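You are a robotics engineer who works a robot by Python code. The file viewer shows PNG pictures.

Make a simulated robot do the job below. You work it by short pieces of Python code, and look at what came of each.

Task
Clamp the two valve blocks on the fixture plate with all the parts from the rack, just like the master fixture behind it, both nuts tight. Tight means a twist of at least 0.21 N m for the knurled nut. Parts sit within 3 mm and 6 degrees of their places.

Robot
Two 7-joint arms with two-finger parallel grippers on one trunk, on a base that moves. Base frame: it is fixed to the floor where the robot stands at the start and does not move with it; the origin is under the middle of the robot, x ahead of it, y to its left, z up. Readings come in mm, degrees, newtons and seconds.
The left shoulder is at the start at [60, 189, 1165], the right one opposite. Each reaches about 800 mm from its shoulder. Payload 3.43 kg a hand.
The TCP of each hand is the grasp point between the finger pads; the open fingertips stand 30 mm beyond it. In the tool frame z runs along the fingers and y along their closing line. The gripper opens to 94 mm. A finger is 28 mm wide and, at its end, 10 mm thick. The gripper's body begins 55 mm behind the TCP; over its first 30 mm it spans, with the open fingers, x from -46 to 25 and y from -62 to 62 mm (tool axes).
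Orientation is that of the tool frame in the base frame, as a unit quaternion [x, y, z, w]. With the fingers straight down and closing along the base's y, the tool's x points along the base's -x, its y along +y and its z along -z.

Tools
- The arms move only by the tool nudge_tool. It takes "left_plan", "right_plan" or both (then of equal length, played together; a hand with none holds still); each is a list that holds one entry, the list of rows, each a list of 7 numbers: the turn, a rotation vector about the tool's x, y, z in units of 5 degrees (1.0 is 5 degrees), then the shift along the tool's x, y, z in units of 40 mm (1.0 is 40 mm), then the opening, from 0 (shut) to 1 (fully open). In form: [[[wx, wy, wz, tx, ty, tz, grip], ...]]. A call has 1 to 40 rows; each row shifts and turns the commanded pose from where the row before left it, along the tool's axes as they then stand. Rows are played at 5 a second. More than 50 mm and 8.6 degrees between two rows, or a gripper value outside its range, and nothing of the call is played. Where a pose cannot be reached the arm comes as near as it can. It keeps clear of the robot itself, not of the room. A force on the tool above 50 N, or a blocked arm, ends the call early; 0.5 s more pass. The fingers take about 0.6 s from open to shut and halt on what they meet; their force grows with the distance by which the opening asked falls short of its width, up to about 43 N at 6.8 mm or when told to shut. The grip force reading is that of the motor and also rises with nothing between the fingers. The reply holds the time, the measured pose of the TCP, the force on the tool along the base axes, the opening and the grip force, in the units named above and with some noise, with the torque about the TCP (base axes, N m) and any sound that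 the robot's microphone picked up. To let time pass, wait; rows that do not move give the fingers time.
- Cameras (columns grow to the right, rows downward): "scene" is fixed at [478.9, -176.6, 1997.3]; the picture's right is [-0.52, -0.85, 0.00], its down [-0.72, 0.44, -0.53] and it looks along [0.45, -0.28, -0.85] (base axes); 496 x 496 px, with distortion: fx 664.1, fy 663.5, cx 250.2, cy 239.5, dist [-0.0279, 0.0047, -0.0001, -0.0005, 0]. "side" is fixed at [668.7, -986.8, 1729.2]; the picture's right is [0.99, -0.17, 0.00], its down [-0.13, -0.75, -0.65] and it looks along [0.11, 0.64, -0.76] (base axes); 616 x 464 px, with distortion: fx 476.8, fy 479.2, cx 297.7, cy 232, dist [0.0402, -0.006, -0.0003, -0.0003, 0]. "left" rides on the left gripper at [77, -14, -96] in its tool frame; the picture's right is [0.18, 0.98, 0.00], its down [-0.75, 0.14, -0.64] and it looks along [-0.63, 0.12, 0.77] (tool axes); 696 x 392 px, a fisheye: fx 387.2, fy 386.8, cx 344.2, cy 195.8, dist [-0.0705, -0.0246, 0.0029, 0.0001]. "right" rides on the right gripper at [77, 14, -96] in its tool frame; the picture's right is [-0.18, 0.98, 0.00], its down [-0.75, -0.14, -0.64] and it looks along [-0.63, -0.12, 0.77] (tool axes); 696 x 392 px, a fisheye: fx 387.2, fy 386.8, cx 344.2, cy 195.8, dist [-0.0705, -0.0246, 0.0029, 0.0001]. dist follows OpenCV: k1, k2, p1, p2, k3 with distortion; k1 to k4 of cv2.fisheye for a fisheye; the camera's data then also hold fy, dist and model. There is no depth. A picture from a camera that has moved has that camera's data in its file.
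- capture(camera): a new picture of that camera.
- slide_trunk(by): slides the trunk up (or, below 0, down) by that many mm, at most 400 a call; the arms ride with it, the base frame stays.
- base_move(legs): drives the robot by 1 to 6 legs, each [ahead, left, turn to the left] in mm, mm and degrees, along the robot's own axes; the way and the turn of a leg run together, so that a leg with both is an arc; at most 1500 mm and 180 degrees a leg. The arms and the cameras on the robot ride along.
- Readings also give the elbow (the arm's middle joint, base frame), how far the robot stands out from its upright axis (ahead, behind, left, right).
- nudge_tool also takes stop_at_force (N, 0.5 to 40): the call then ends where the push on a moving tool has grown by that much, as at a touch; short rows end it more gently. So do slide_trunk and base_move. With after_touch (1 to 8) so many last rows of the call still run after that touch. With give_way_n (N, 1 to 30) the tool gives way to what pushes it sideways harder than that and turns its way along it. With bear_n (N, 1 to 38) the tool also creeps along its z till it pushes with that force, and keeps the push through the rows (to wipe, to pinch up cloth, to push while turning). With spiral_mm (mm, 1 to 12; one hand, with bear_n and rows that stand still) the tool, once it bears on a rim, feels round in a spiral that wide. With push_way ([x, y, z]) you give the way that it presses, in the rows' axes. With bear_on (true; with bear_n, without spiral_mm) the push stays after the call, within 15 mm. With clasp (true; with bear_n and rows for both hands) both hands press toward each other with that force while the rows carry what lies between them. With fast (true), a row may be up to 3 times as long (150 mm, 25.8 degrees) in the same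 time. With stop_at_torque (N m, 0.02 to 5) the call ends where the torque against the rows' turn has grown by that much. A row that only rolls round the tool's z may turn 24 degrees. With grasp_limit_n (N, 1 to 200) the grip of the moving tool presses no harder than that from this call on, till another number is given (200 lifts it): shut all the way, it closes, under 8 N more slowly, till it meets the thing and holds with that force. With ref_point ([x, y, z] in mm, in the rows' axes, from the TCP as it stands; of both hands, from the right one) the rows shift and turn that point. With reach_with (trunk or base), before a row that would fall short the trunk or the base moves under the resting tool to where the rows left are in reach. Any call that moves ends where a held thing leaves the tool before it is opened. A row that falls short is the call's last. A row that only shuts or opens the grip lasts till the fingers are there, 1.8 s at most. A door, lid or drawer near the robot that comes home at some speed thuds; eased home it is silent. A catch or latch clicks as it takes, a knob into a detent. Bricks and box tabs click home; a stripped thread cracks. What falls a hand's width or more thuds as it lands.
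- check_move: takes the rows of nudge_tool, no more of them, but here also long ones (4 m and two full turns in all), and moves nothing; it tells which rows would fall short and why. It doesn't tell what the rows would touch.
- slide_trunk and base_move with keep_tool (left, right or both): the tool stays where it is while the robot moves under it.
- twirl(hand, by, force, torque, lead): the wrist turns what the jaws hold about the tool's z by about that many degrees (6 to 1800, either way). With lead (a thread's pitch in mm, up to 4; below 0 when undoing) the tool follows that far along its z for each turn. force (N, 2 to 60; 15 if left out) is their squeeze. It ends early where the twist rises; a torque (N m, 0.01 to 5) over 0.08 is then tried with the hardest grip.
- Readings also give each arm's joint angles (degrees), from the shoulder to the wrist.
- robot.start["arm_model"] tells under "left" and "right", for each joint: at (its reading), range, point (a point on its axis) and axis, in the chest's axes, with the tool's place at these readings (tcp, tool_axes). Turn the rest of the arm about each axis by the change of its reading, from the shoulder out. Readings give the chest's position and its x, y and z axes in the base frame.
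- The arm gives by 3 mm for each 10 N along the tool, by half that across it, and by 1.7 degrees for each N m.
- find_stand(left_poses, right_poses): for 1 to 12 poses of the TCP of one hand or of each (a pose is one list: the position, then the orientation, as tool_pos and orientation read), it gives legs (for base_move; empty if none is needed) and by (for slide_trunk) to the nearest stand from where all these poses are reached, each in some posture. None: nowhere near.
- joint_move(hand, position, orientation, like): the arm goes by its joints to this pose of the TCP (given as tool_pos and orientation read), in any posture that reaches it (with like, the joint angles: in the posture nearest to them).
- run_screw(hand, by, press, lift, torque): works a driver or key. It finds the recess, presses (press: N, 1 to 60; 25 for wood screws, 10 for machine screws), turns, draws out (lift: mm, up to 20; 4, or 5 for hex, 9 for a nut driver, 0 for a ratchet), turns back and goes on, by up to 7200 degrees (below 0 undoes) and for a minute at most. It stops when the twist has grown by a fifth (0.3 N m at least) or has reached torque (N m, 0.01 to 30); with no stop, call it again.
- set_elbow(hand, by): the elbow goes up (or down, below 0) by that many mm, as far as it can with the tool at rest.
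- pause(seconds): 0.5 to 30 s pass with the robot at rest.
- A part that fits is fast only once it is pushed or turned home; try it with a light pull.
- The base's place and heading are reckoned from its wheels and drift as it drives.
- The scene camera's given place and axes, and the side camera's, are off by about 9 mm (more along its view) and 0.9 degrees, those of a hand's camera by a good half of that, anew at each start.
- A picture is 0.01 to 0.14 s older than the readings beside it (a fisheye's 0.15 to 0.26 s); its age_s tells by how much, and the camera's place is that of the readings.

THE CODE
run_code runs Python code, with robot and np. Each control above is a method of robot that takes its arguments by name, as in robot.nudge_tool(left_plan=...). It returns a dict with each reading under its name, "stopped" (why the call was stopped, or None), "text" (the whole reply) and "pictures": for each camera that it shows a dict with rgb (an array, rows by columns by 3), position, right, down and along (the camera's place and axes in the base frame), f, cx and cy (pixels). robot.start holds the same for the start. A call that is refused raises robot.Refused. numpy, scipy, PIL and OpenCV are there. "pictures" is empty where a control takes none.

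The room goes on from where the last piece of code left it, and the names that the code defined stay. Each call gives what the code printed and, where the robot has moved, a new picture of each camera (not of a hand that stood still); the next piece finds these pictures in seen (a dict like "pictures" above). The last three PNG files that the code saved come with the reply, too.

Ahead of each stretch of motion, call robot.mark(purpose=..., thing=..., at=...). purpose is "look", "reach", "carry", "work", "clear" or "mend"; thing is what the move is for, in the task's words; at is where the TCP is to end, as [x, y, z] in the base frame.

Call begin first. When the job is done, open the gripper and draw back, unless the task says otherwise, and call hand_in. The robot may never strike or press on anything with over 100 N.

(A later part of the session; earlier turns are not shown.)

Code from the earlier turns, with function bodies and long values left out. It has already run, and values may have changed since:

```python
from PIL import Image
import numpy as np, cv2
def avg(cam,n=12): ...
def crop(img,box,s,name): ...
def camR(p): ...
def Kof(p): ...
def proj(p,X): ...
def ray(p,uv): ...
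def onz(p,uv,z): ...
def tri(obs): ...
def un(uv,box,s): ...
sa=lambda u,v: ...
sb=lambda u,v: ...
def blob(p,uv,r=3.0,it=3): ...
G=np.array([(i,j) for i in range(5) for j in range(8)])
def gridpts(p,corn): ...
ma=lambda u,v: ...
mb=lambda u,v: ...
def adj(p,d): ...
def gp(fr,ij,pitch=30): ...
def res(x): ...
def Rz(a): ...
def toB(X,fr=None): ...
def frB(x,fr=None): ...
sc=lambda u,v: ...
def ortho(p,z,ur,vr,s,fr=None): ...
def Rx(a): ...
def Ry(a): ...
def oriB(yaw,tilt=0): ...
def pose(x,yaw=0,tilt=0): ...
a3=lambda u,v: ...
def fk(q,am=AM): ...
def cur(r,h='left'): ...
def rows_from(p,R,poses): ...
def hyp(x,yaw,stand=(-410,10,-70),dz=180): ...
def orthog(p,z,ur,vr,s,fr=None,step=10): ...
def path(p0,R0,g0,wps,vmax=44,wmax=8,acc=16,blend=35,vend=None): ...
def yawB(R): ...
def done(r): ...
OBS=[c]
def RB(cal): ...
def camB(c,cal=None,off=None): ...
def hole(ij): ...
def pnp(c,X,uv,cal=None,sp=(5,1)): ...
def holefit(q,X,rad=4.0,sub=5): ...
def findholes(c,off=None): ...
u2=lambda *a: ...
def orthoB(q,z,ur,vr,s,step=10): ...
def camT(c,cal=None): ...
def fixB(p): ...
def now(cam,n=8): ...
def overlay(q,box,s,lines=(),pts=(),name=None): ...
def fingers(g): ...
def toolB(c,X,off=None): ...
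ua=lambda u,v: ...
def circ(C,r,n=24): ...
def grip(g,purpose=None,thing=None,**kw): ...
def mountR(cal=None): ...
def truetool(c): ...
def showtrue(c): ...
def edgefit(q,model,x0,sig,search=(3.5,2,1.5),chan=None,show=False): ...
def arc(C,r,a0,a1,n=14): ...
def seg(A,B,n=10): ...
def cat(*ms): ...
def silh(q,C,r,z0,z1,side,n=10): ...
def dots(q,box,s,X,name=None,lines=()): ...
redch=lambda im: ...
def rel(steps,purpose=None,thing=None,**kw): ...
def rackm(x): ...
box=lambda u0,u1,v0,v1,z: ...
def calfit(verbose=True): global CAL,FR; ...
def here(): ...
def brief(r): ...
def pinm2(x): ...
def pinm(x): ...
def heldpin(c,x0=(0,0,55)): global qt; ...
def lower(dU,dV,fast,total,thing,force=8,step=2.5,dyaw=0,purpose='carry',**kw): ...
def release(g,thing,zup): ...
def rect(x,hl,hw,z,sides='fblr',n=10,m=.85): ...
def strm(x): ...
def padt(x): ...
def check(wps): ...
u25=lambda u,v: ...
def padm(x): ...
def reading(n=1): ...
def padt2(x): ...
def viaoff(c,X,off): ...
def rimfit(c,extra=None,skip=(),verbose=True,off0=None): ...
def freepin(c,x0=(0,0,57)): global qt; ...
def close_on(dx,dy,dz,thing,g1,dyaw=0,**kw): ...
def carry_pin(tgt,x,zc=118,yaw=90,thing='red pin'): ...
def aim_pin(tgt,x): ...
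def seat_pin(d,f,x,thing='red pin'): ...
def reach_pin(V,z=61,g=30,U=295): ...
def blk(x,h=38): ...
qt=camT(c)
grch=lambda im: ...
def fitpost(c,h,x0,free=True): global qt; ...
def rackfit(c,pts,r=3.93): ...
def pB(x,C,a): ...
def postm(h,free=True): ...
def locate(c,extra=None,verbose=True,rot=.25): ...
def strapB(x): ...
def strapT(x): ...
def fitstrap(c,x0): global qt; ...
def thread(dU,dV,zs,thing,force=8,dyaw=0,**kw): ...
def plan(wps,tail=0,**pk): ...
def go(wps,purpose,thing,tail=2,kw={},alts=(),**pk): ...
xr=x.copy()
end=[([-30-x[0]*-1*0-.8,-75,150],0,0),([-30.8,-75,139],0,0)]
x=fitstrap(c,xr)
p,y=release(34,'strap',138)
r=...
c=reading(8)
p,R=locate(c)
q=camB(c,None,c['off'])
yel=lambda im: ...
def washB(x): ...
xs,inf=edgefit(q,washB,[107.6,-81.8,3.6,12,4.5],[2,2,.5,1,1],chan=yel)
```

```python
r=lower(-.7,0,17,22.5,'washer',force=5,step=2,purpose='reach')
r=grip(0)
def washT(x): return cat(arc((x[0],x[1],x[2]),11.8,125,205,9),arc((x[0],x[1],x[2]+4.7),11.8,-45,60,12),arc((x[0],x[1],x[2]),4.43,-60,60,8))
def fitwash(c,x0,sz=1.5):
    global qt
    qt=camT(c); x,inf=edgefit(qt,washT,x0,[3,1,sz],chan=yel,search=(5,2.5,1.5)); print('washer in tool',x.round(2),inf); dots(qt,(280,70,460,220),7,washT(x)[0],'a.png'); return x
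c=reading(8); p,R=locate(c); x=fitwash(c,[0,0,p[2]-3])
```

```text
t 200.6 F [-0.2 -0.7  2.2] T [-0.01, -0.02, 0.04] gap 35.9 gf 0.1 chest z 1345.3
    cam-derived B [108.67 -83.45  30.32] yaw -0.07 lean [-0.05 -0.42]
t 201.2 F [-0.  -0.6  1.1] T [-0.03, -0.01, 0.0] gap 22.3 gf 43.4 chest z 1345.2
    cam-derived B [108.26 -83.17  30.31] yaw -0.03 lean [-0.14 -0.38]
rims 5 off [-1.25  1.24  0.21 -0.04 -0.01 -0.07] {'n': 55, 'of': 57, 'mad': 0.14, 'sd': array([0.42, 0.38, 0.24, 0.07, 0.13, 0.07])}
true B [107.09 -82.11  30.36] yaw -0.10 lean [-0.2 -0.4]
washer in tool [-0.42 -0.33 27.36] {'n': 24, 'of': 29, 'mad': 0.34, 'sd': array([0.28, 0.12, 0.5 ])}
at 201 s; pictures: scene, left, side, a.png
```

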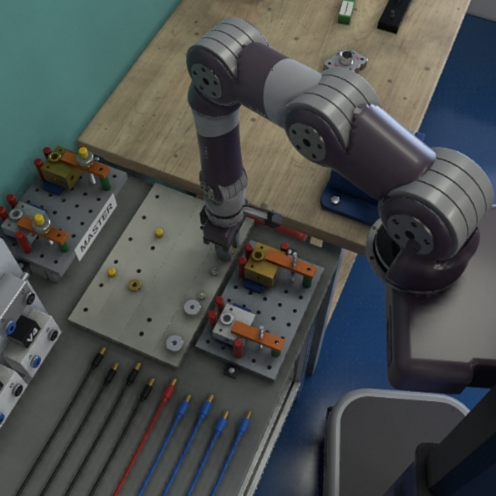

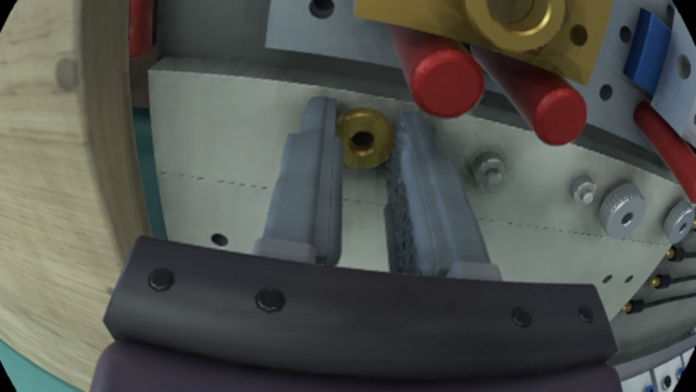

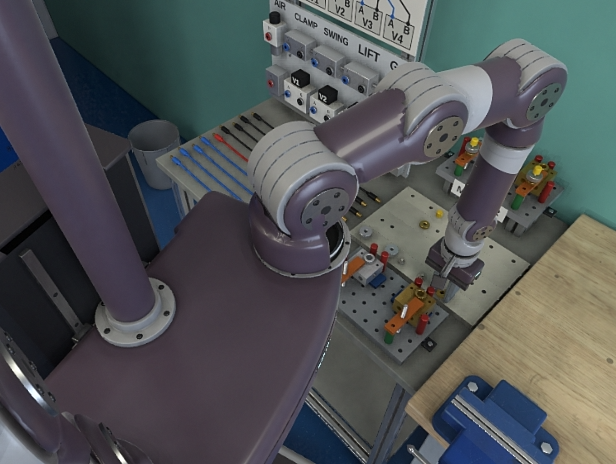

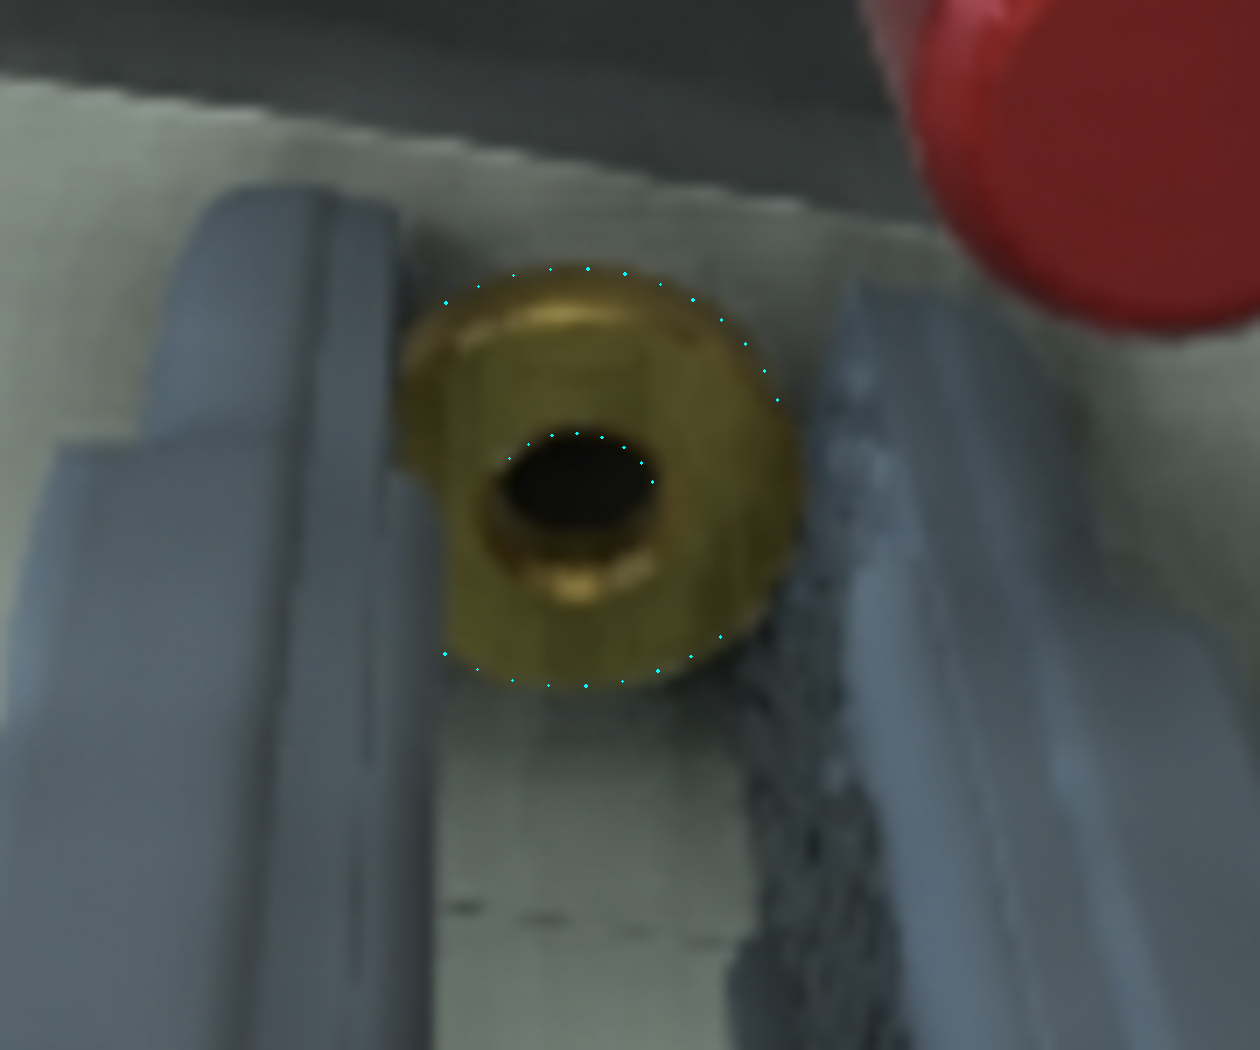

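```python
xr=x.copy(); p,y=here()
r=go([([p[0],p[1],120],0,0),([20,-77,148],0,0),([-30.3,-75.5,148],0,0),([-30.3,-75.5,136],0,0)],'carry','washer',blend=25)
c=reading(8); p,R=locate(c); x=fitwash(c,xr,.3)
print('hole bottom',(p+R@[x[0],x[1],x[2]+5.3]).round(2),(p+R@[xr[0],xr[1],xr[2]+5.3]).round(2))
```

```text
t 203.5 F [-0.4 -0.2  0.1] T [0.02, 0.01, 0.02] gap 22.3 gf 42.9 chest z 1344.9
    cam-derived B [-32.85 -71.73 135.92] yaw -0.02 lean [-0.12 -0.05]
    q [46.1, 49.7, 20.7, 133.6, -0.1, -23.8, 24.8] rows 11
rims 11 off [-0.5  -2.68 -1.15  0.18 -0.06 -0.09] {'n': 132, 'of': 132, 'mad': 0.09, 'sd': array([0.67, 0.6 , 0.4 , 0.14, 0.16, 0.06])}
true B [-33.07 -74.28 134.91] yaw -0.11 lean [-0.13  0.15]
washer in tool [-0.38  0.28 26.81] {'n': 15, 'of': 29, 'mad': 0.48, 'sd': array([0.36, 0.16, 0.62])}
hole bottom [-32.77 -73.91 102.8 ] [-32.73 -74.52 102.25]
at 204 s; pictures: scene, left, side, a.png
```

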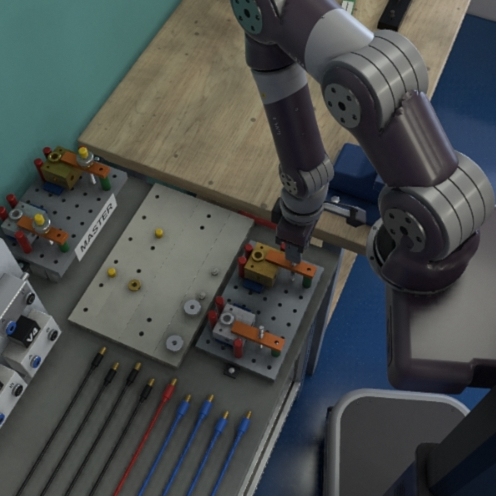

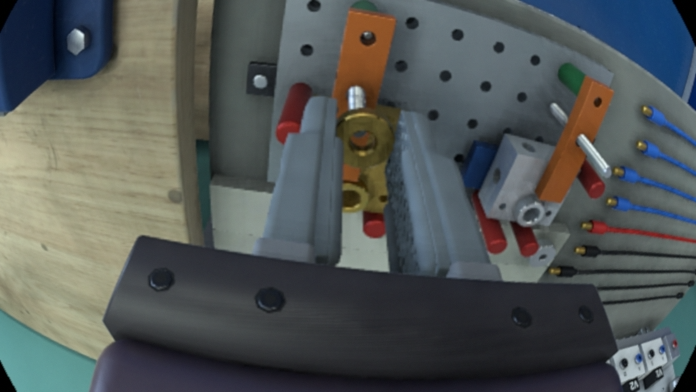

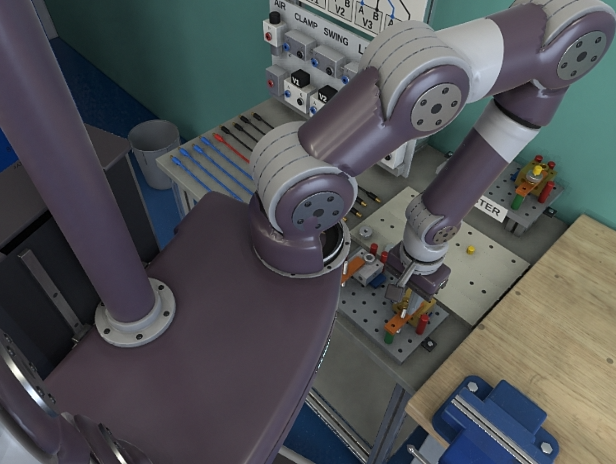

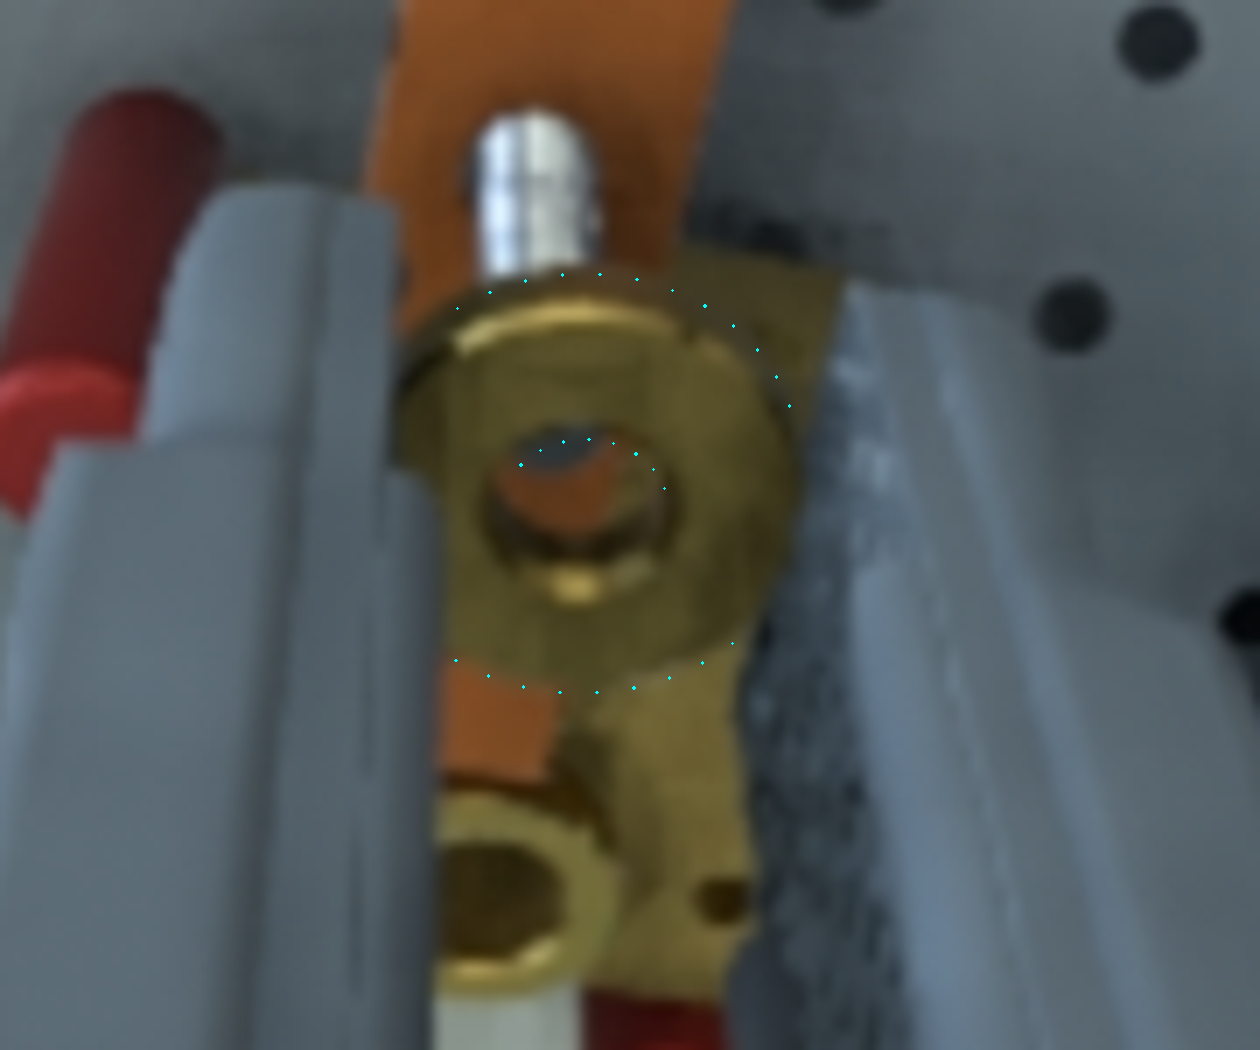

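```python
def settle():
    r=robot.pause(seconds=.5); return done(r)
r=settle()
c=reading(8); p,R=locate(c)
print('hole bottom',(p+R@[xr[0],xr[1],xr[2]+5.3]).round(2))
overlay(camB(c,None,c.get('off')),(280,40,460,190),7,[circ((-30,-75,96),2.9),circ((-30,-75,58),4)],name='a.png')
```

```text
t 204.0 F [ 0.2 -0.1  0. ] T [-0.03, 0.0, 0.0] gap 22.3 gf 43.1 chest z 1344.9
    cam-derived B [-32.84 -71.83 136.02] yaw -0.02 lean [-0.13 -0.02]
rims 11 off [-1.14 -2.6  -1.02  0.2  -0.13 -0.1 ] {'n': 132, 'of': 132, 'mad': 0.08, 'sd': array([0.66, 0.6 , 0.4 , 0.14, 0.16, 0.06])}
true B [-33.57 -74.27 135.23] yaw -0.12 lean [-0.07  0.2 ]
hole bottom [-33.19 -74.48 102.57]
at 204 s; pictures: scene, side, a.png
```

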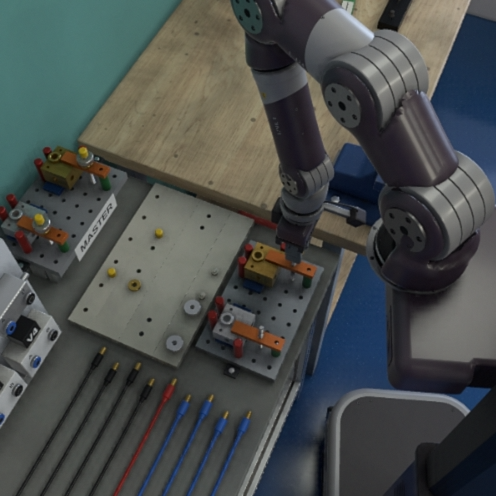

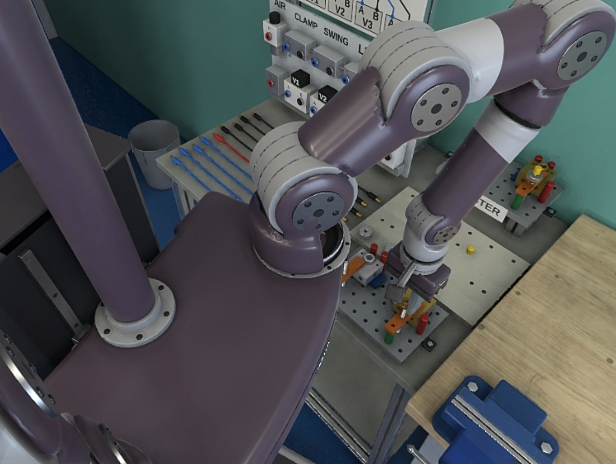

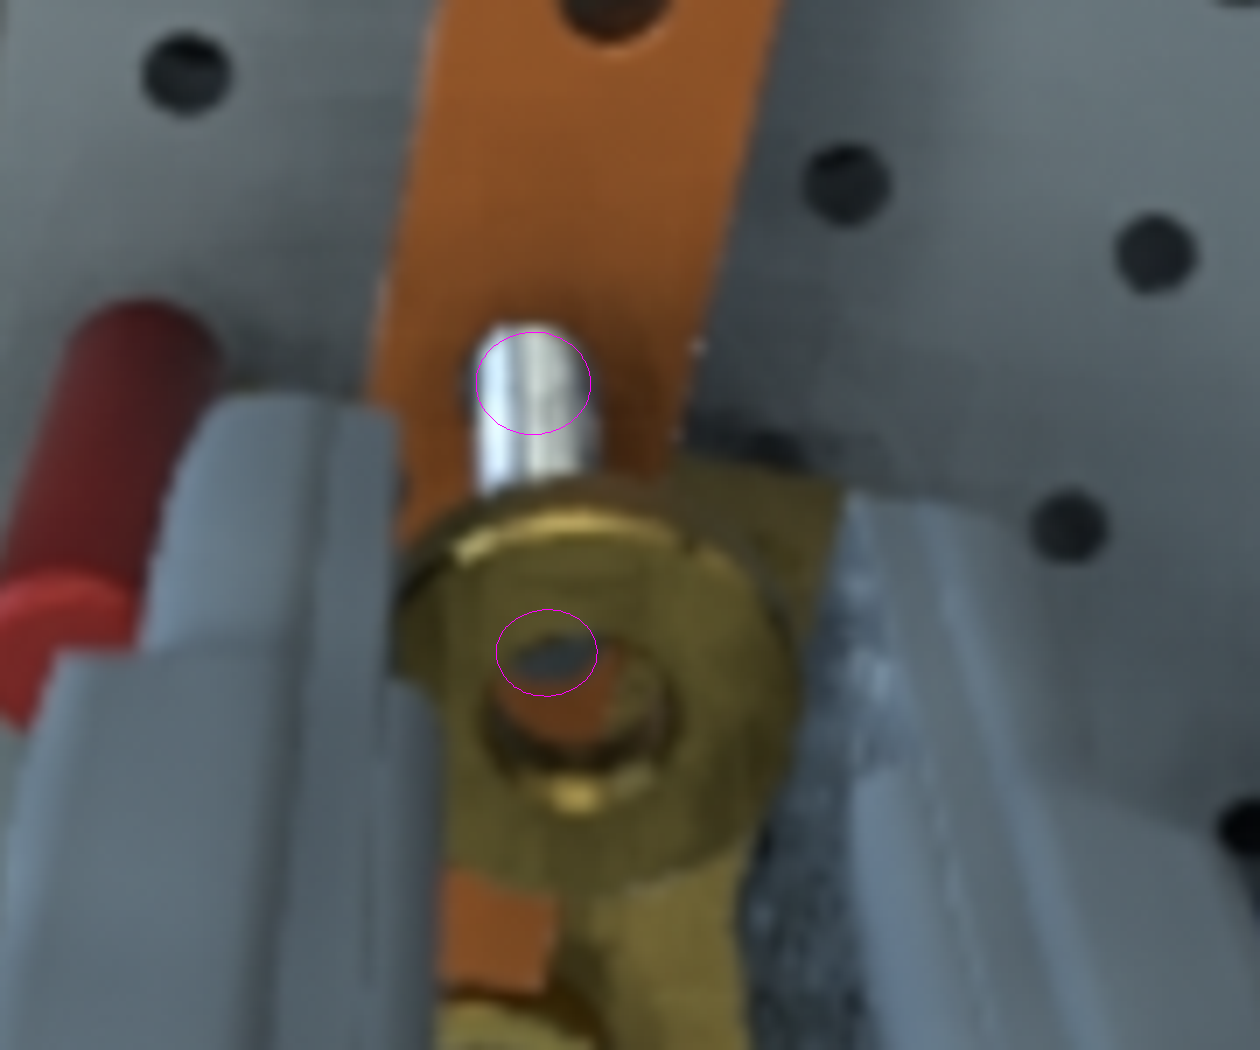

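```python
r=thread(2.5,-.6,[.5,2.5,5,7.5,10,14,19,24,29,34,38,41,43.5,46,48.5,51],'washer')
c=reading(8); p,R=locate(c); x=fitwash(c,xr,.5)
print('hole bottom',(p+R@[xr[0],xr[1],xr[2]+5.3]).round(2))
```

```text
t 207.8 F [-1.5  2.3 -1. ] T [0.0, 0.05, -0.01] gap 22.3 gf 43.0 chest z 1344.8
    ["stopped in row 16 (left hand): the force on the tool changed by as much as was asked; the commanded pose now lies on the row's line, as far along as the tool got"]
    cam-derived B [-29.06 -75.43  90.03] yaw -0.15 lean [-0.23  0.13]
rims 12 off [-0.66 -0.23  0.03  0.05 -0.05  0.01] {'n': 143, 'of': 143, 'mad': 0.08, 'sd': array([0.42, 0.38, 0.28, 0.11, 0.13, 0.04])}
true B [-29.53 -75.6   90.15] yaw -0.14 lean [-0.24  0.21]
washer in tool [-2.32  0.61 28.2 ] {'n': 14, 'of': 29, 'mad': 0.23, 'sd': array([0.59, 0.22, 1.24])}
hole bottom [-29.25 -75.8   57.49]
at 208 s; pictures: scene, left, side, a.png
```

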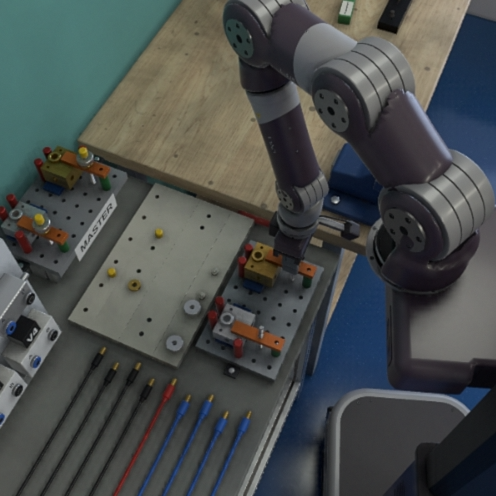

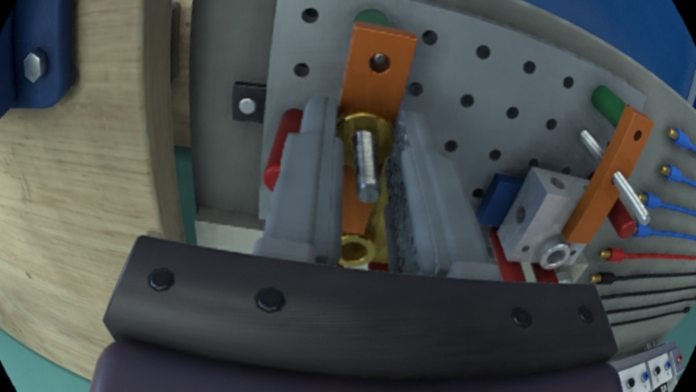

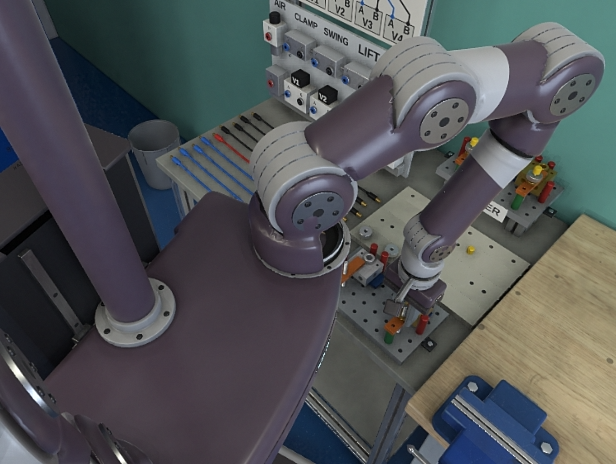

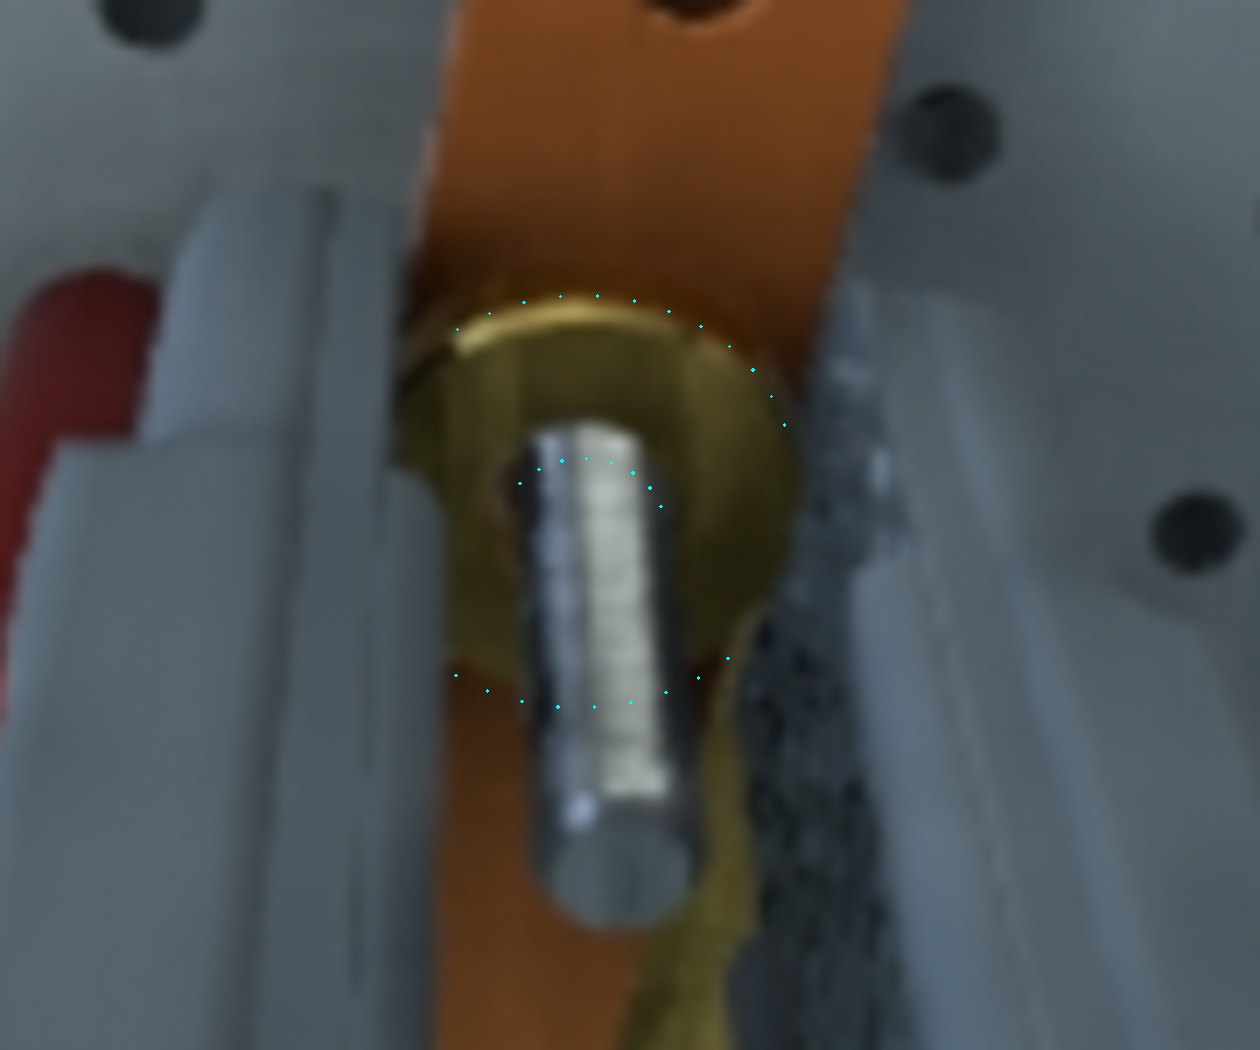

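```python
p,y=release(35,'washer',138)
r=go([([p[0],p[1],142],0,35),([205,45,105],0,36),([236.3,59.6,88],0,36),([236.3,59.6,52],0,36)],'reach','washer',blend=20)
c=reading(8); p,R=locate(c); q=camB(c,None,c['off'])
xs,inf=edgefit(q,washB,[236.3,59.6,3.0,11.8,4.43],[2,2,.2,.2,.2],chan=yel); print(xs.round(2),inf,'in tool',((xs[:3]-p)@R).round(2))
dots(q,(280,40,460,190),7,washB(xs)[0],'a.png')
```

```text
t 208.4 F [-0.1  0.6 -0.7] T [-0.03, -0.01, 0.0] gap 35.4 gf 0.0 chest z 1344.9
    cam-derived B [-27.76 -75.44  89.38] yaw -0.19 lean [-0.21  0.22]
t 211.6 F [-0.4  0.3 -0.2] T [0.0, 0.0, -0.01] gap 35.4 gf 0.0 chest z 1344.3
    cam-derived B [234.81  61.01  52.73] yaw 0.28 lean [ 0.34 -0.09]
    q [77.0, 79.8, 1.8, 76.0, 0.3, 22.0, -6.1] rows 15
rims 7 off [ 0.15  0.43 -0.42 -0.27 -0.05 -0.23] {'n': 70, 'of': 84, 'mad': 0.38, 'sd': array([0.38, 0.29, 0.26, 0.07, 0.14, 0.04])}
true B [235.18  60.69  52.04] yaw 0.05 lean [ 0.33 -0.33]
[236.68  59.93   2.96  11.59   4.34] {'n': 36, 'of': 36, 'mad': 0.21, 'sd': array([0.08, 0.06, 0.19, 0.06, 0.08])} in tool [-1.22 -0.48 49.08]
at 212 s; pictures: scene, left, side, a.png
```

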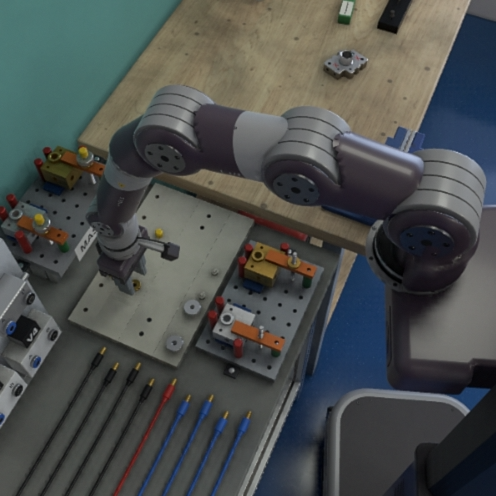

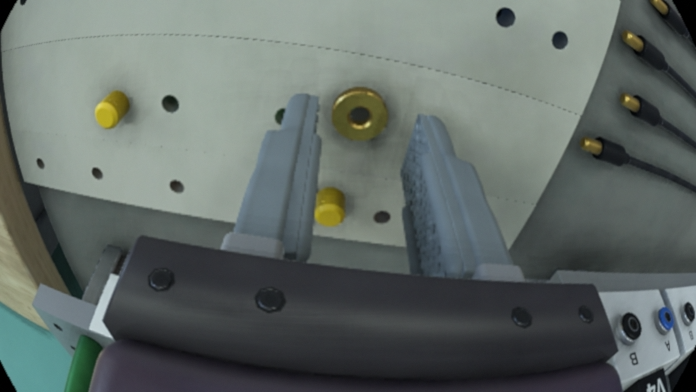

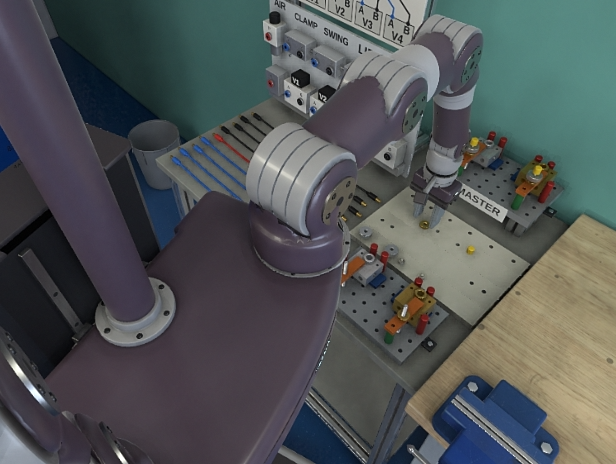

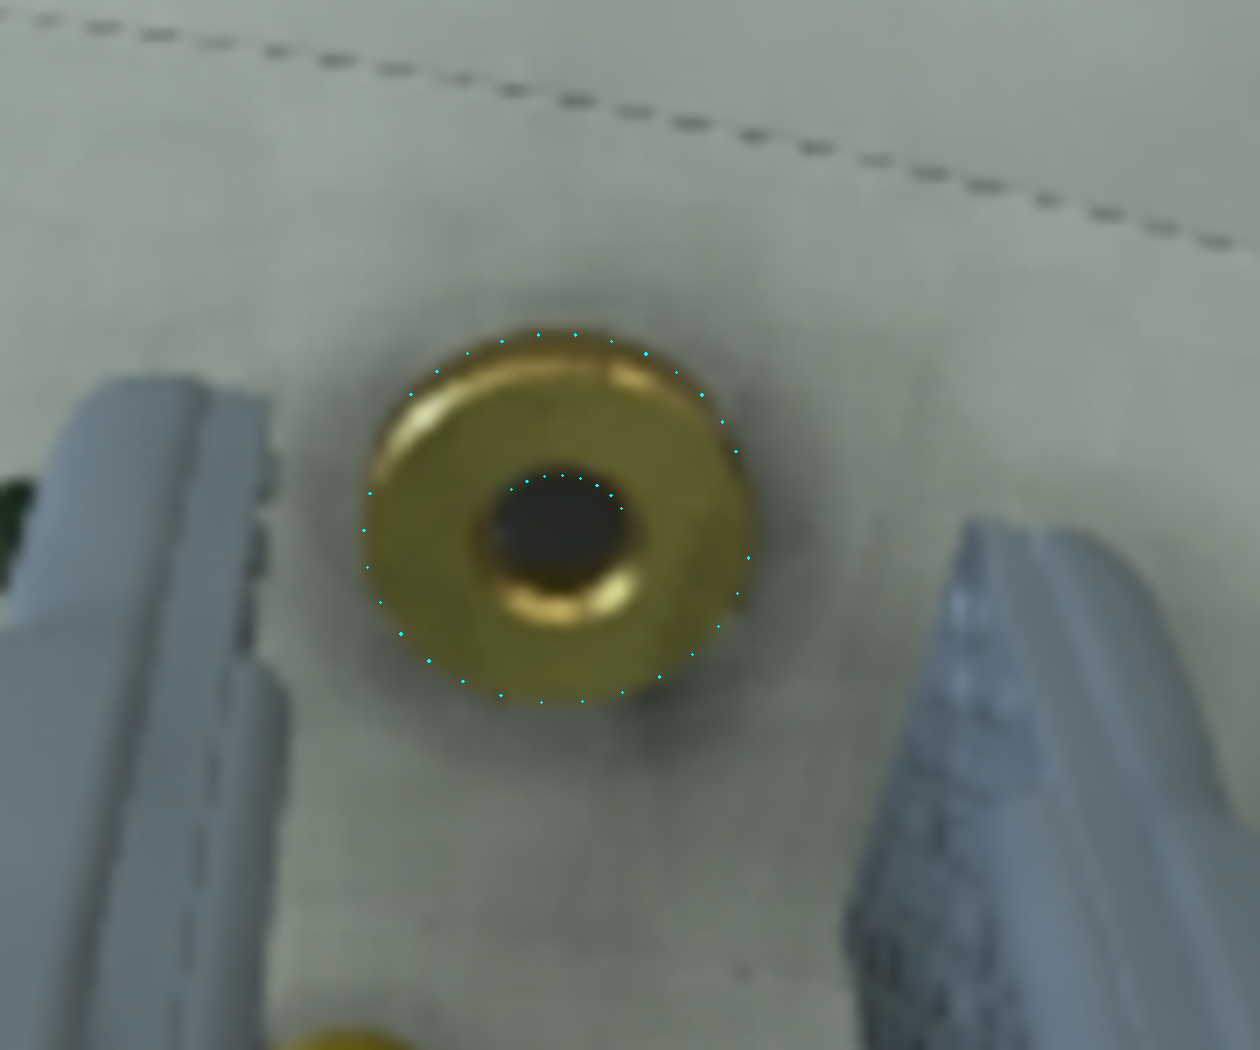

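```python
r=lower(1.2,-.6,17,22.2,'washer',force=5,step=2,purpose='reach')
r=grip(0)
c=reading(8); p,R=locate(c); x=fitwash(c,[0,0,p[2]-3],.5); xr=x.copy()
assert 21.5<r['left_finger_gap']<23.5 and x[2]<29
p,y=here()
r=go([([p[0],p[1],100],0,0),([25,73,136],0,0),([-30.3,75,136],0,0),([-30.3,75,125],0,0)],'carry','washer',blend=25)
c=reading(8); p,R=locate(c)
print('hole bottom',(p+R@[xr[0],xr[1],xr[2]+5.3]).round(2))
overlay(camB(c,None,c.get('off')),(280,40,460,190),7,[circ((-30,75,84),2.9),circ((-30,75,46),4),p+circ(xr,11.8)@R.T],name='b.png')
```

```text
t 213.3 F [0.6 0.1 0.1] T [0.01, -0.01, 0.0] gap 35.4 gf 0.1 chest z 1344.3
    cam-derived B [233.48  61.71  30.71] yaw 0.40 lean [ 0.39 -0.04]
t 213.9 F [-0.7  0.1  0.4] T [0.02, 0.02, 0.0] gap 22.9 gf 42.7 chest z 1344.3
    cam-derived B [233.2   62.19  30.52] yaw 0.41 lean [ 0.32 -0.03]
rims 7 off [ 1.88  0.72 -0.63 -0.34 -0.09 -0.37] {'n': 68, 'of': 84, 'mad': 0.4, 'sd': array([0.37, 0.26, 0.23, 0.08, 0.16, 0.04])}
true B [235.39  61.86  29.65] yaw 0.04 lean [ 0.35 -0.36]
washer in tool [-1.79 -0.17 27.93] {'n': 29, 'of': 29, 'mad': 0.36, 'sd': array([0.32, 0.14, 0.59])}
t 216.8 F [-0.8  0.2  0.4] T [-0.01, -0.02, -0.02] gap 22.9 gf 43.2 chest z 1345.8
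    cam-derived B [-27.89  73.76 125.4 ] yaw -0.17 lean [-0.04 -0.18]
    q [89.1, 50.2, 24.4, 130.6, -0.5, -25.1, -17.9] rows 14
rims 12 off [-0.72  0.18  0.19  0.03 -0.13  0.08] {'n': 140, 'of': 140, 'mad': 0.12, 'sd': array([0.36, 0.49, 0.22, 0.11, 0.09, 0.04])}
true B [-28.27  74.05 125.84] yaw -0.09 lean [ 0.03 -0.13]
hole bottom [-26.46  73.81  92.6 ]
at 217 s; pictures: scene, left, side, a.png, b.png
```

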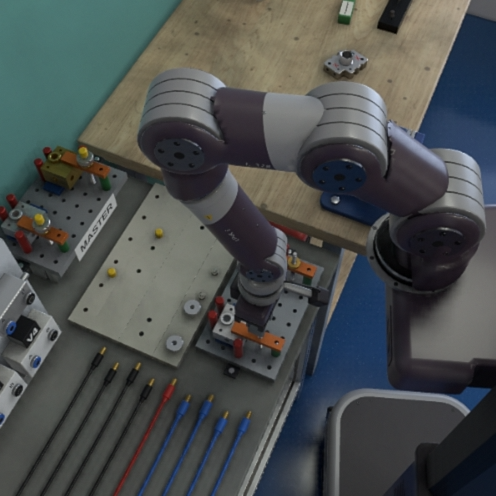

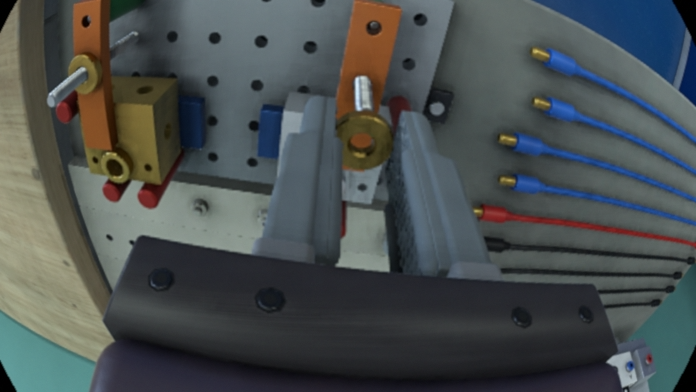

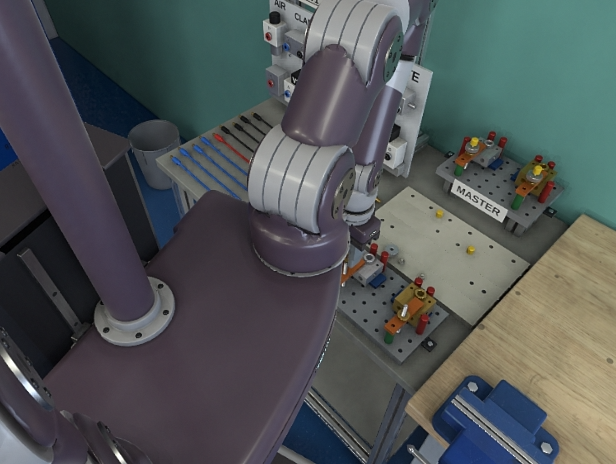

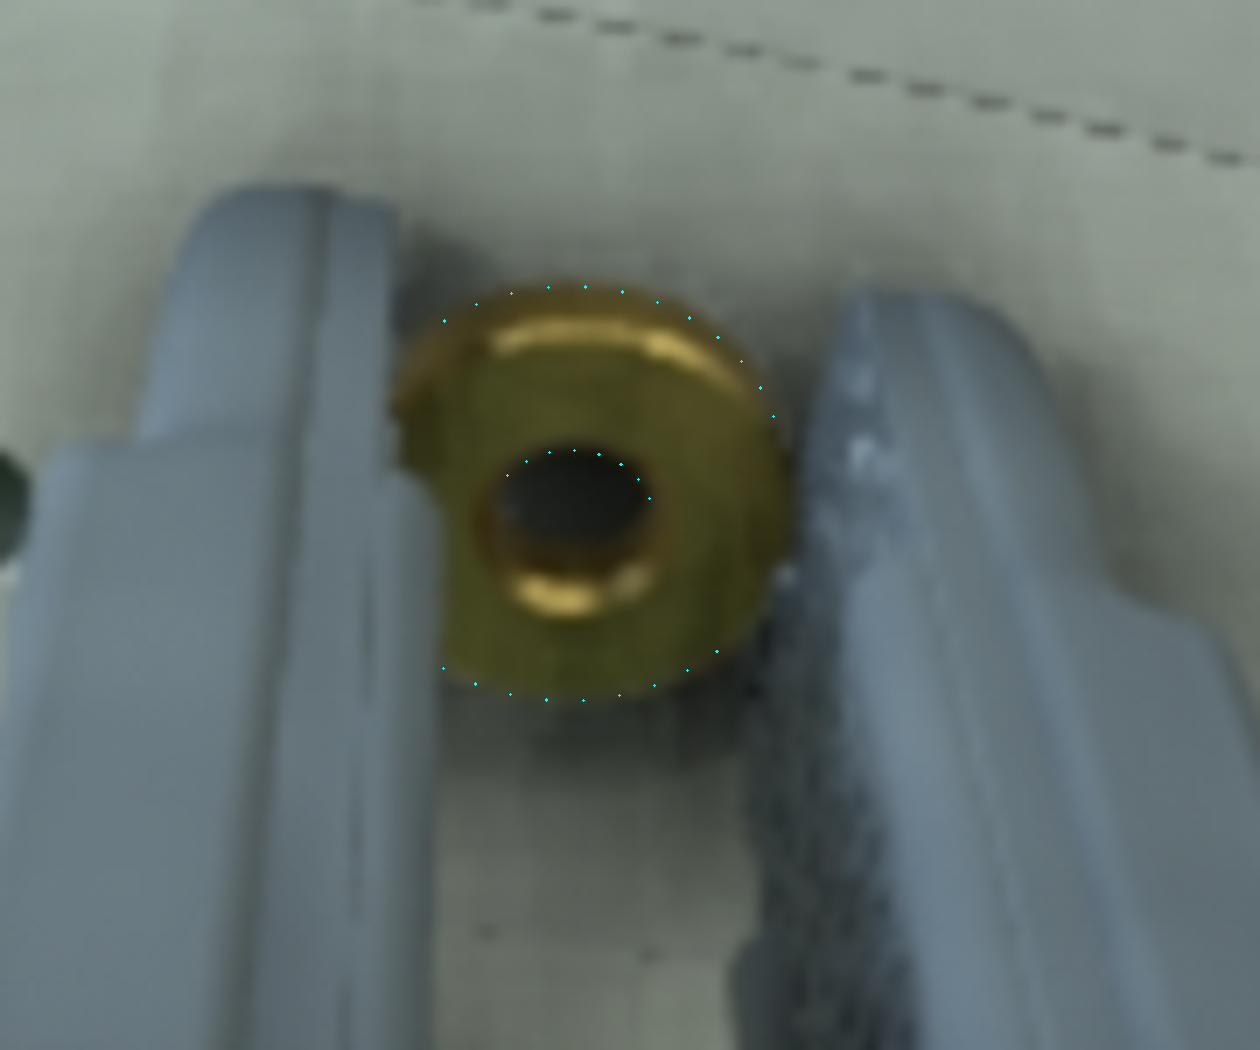

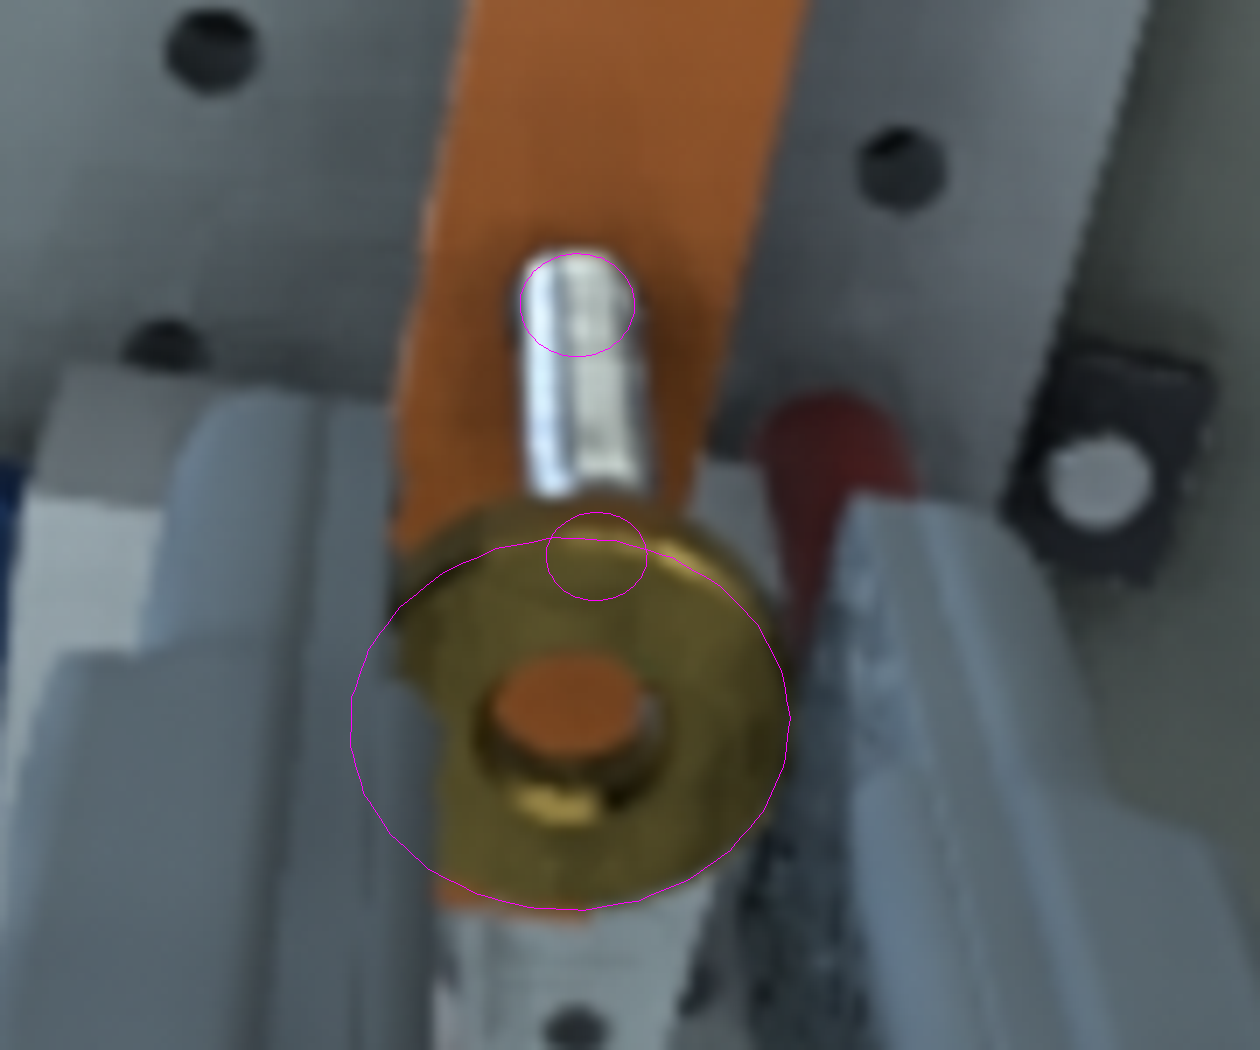

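```python
r=thread(-3.2,1.1,[1,4,7,9.5,12,16,21,26,31,36,40,43,45.5,48,50.5,53],'washer')
c=reading(8); p,R=locate(c)
print('hole bottom',(p+R@[xr[0],xr[1],xr[2]+5.3]).round(2))
overlay(camB(c,None,c.get('off')),(280,40,460,220),6,[circ((-30,75,84),2.9),circ((-30,75,52),12)],name='b.png')
```

```text
t 220.4 F [0.1 0.  0.4] T [0.01, 0.0, 0.0] gap 22.9 gf 43.3 chest z 1346.0
    ["stopped in row 16 (left hand): the force on the tool changed by as much as was asked; the commanded pose now lies on the row's line, as far along as the tool got"]
    cam-derived B [-31.94  74.51  77.39] yaw -0.13 lean [-0.02 -0.31]
rims 17 off [ 0.3   0.41  1.3   0.04 -0.02 -0.01] {'n': 199, 'of': 199, 'mad': 0.11, 'sd': array([0.17, 0.23, 0.13, 0.06, 0.05, 0.03])}
true B [-31.51  74.94  78.8 ] yaw -0.15 lean [-0.07 -0.25]
hole bottom [-29.77  74.63  45.56]
at 220 s; pictures: scene, left, side, b.png
```

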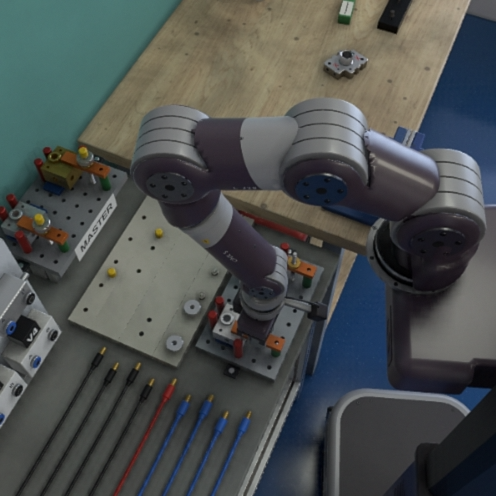

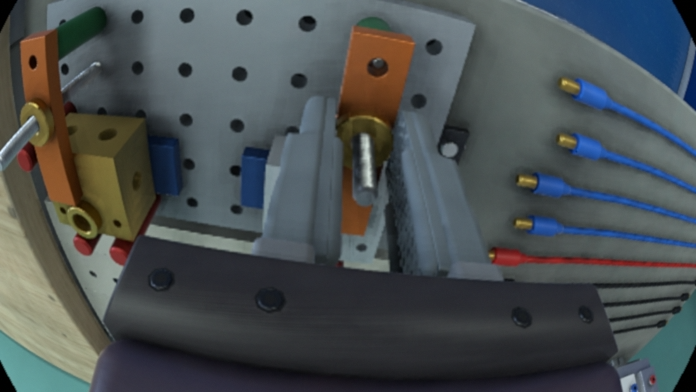

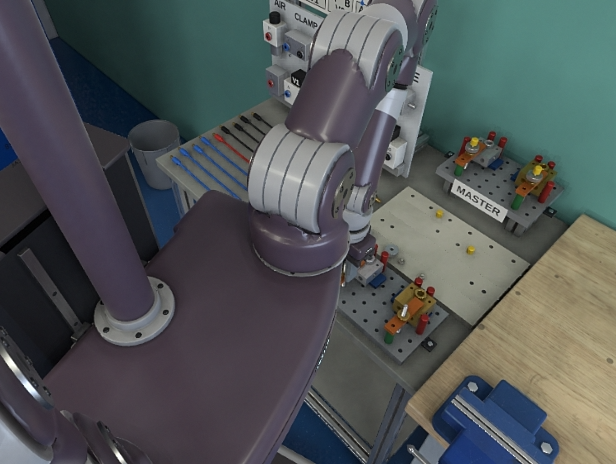

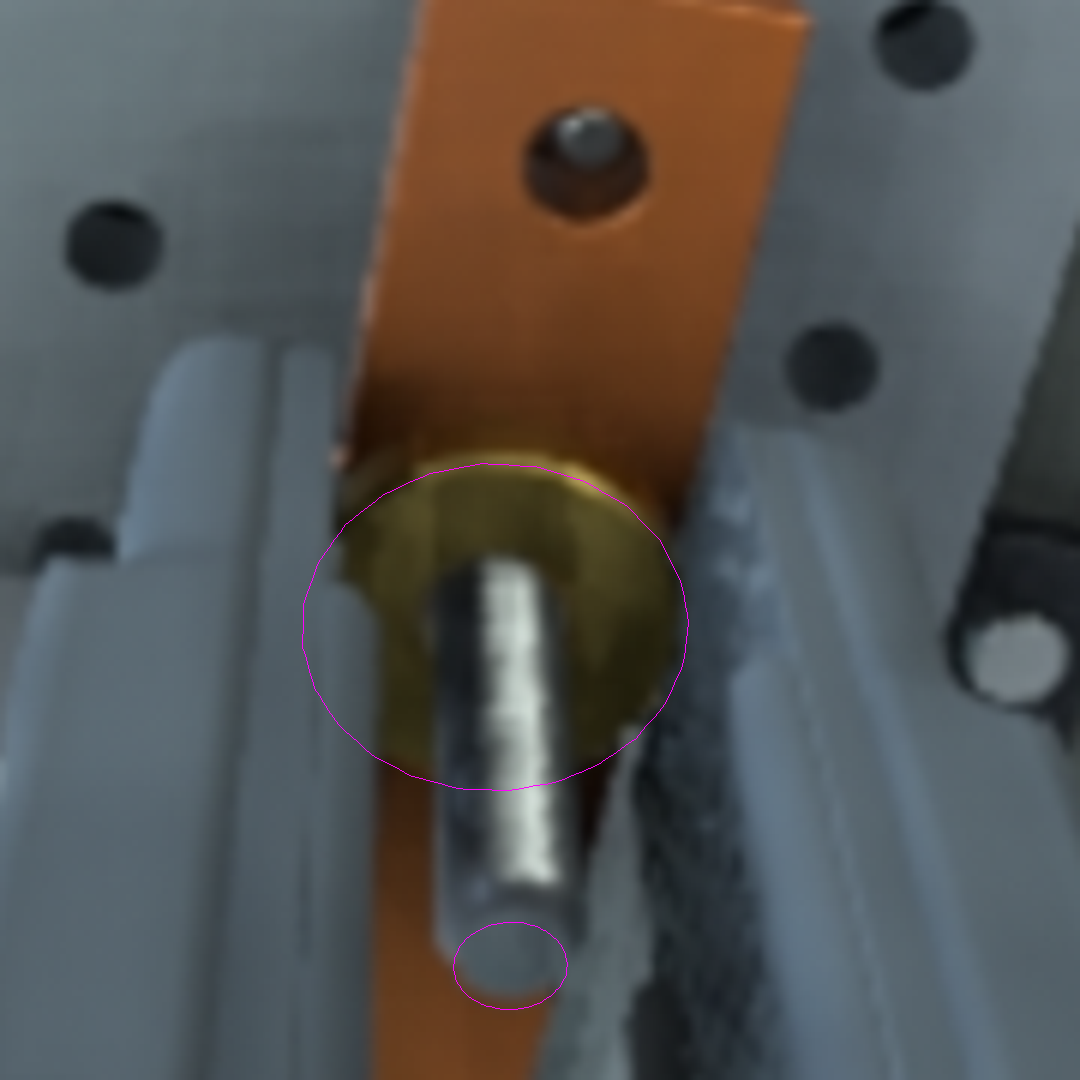

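```python
qt=camT(OBS[1])
for uv in [ua(1060,181),ua(1004,316),ua(415,70),ua(405,226)]:
    d=ray(qt,uv)[0]; print([ (qt['position']+d*(z-qt['position'][2])/d[2]).round(1).tolist() for z in (30,32.5)])
crop(OBS[1]['pic']['rgb'],(440,115,530,215),10,'a.png')
im=[crop(OBS[2]['pic']['rgb'],(586,290,686,392),6,'t.png')]
k=[o_ for o_ in OBS if abs(toB(o_['p'])[1]-76)<3 and yawB(o_['R'])>80][0]
im.append(crop(k['pic']['rgb'],(200,120,300,222),6,'t.png'))
Image.fromarray(np.hstack([np.array(i) for i in im])).save('b.png')
crop(OBS[10]['pic']['rgb'],(540,160,660,340),7,'c.png')
```

```text
[[13.9, 47.2, 30.0], [12.7, 48.5, 32.5]]
[[-12.1, 47.3, 30.0], [-13.8, 48.6, 32.5]]
[[13.9, -47.7, 30.0], [12.8, -48.3, 32.5]]
[[-12.3, -48.3, 30.0], [-14.0, -48.9, 32.5]]
at 220 s; pictures: t.png, b.png, c.png
```

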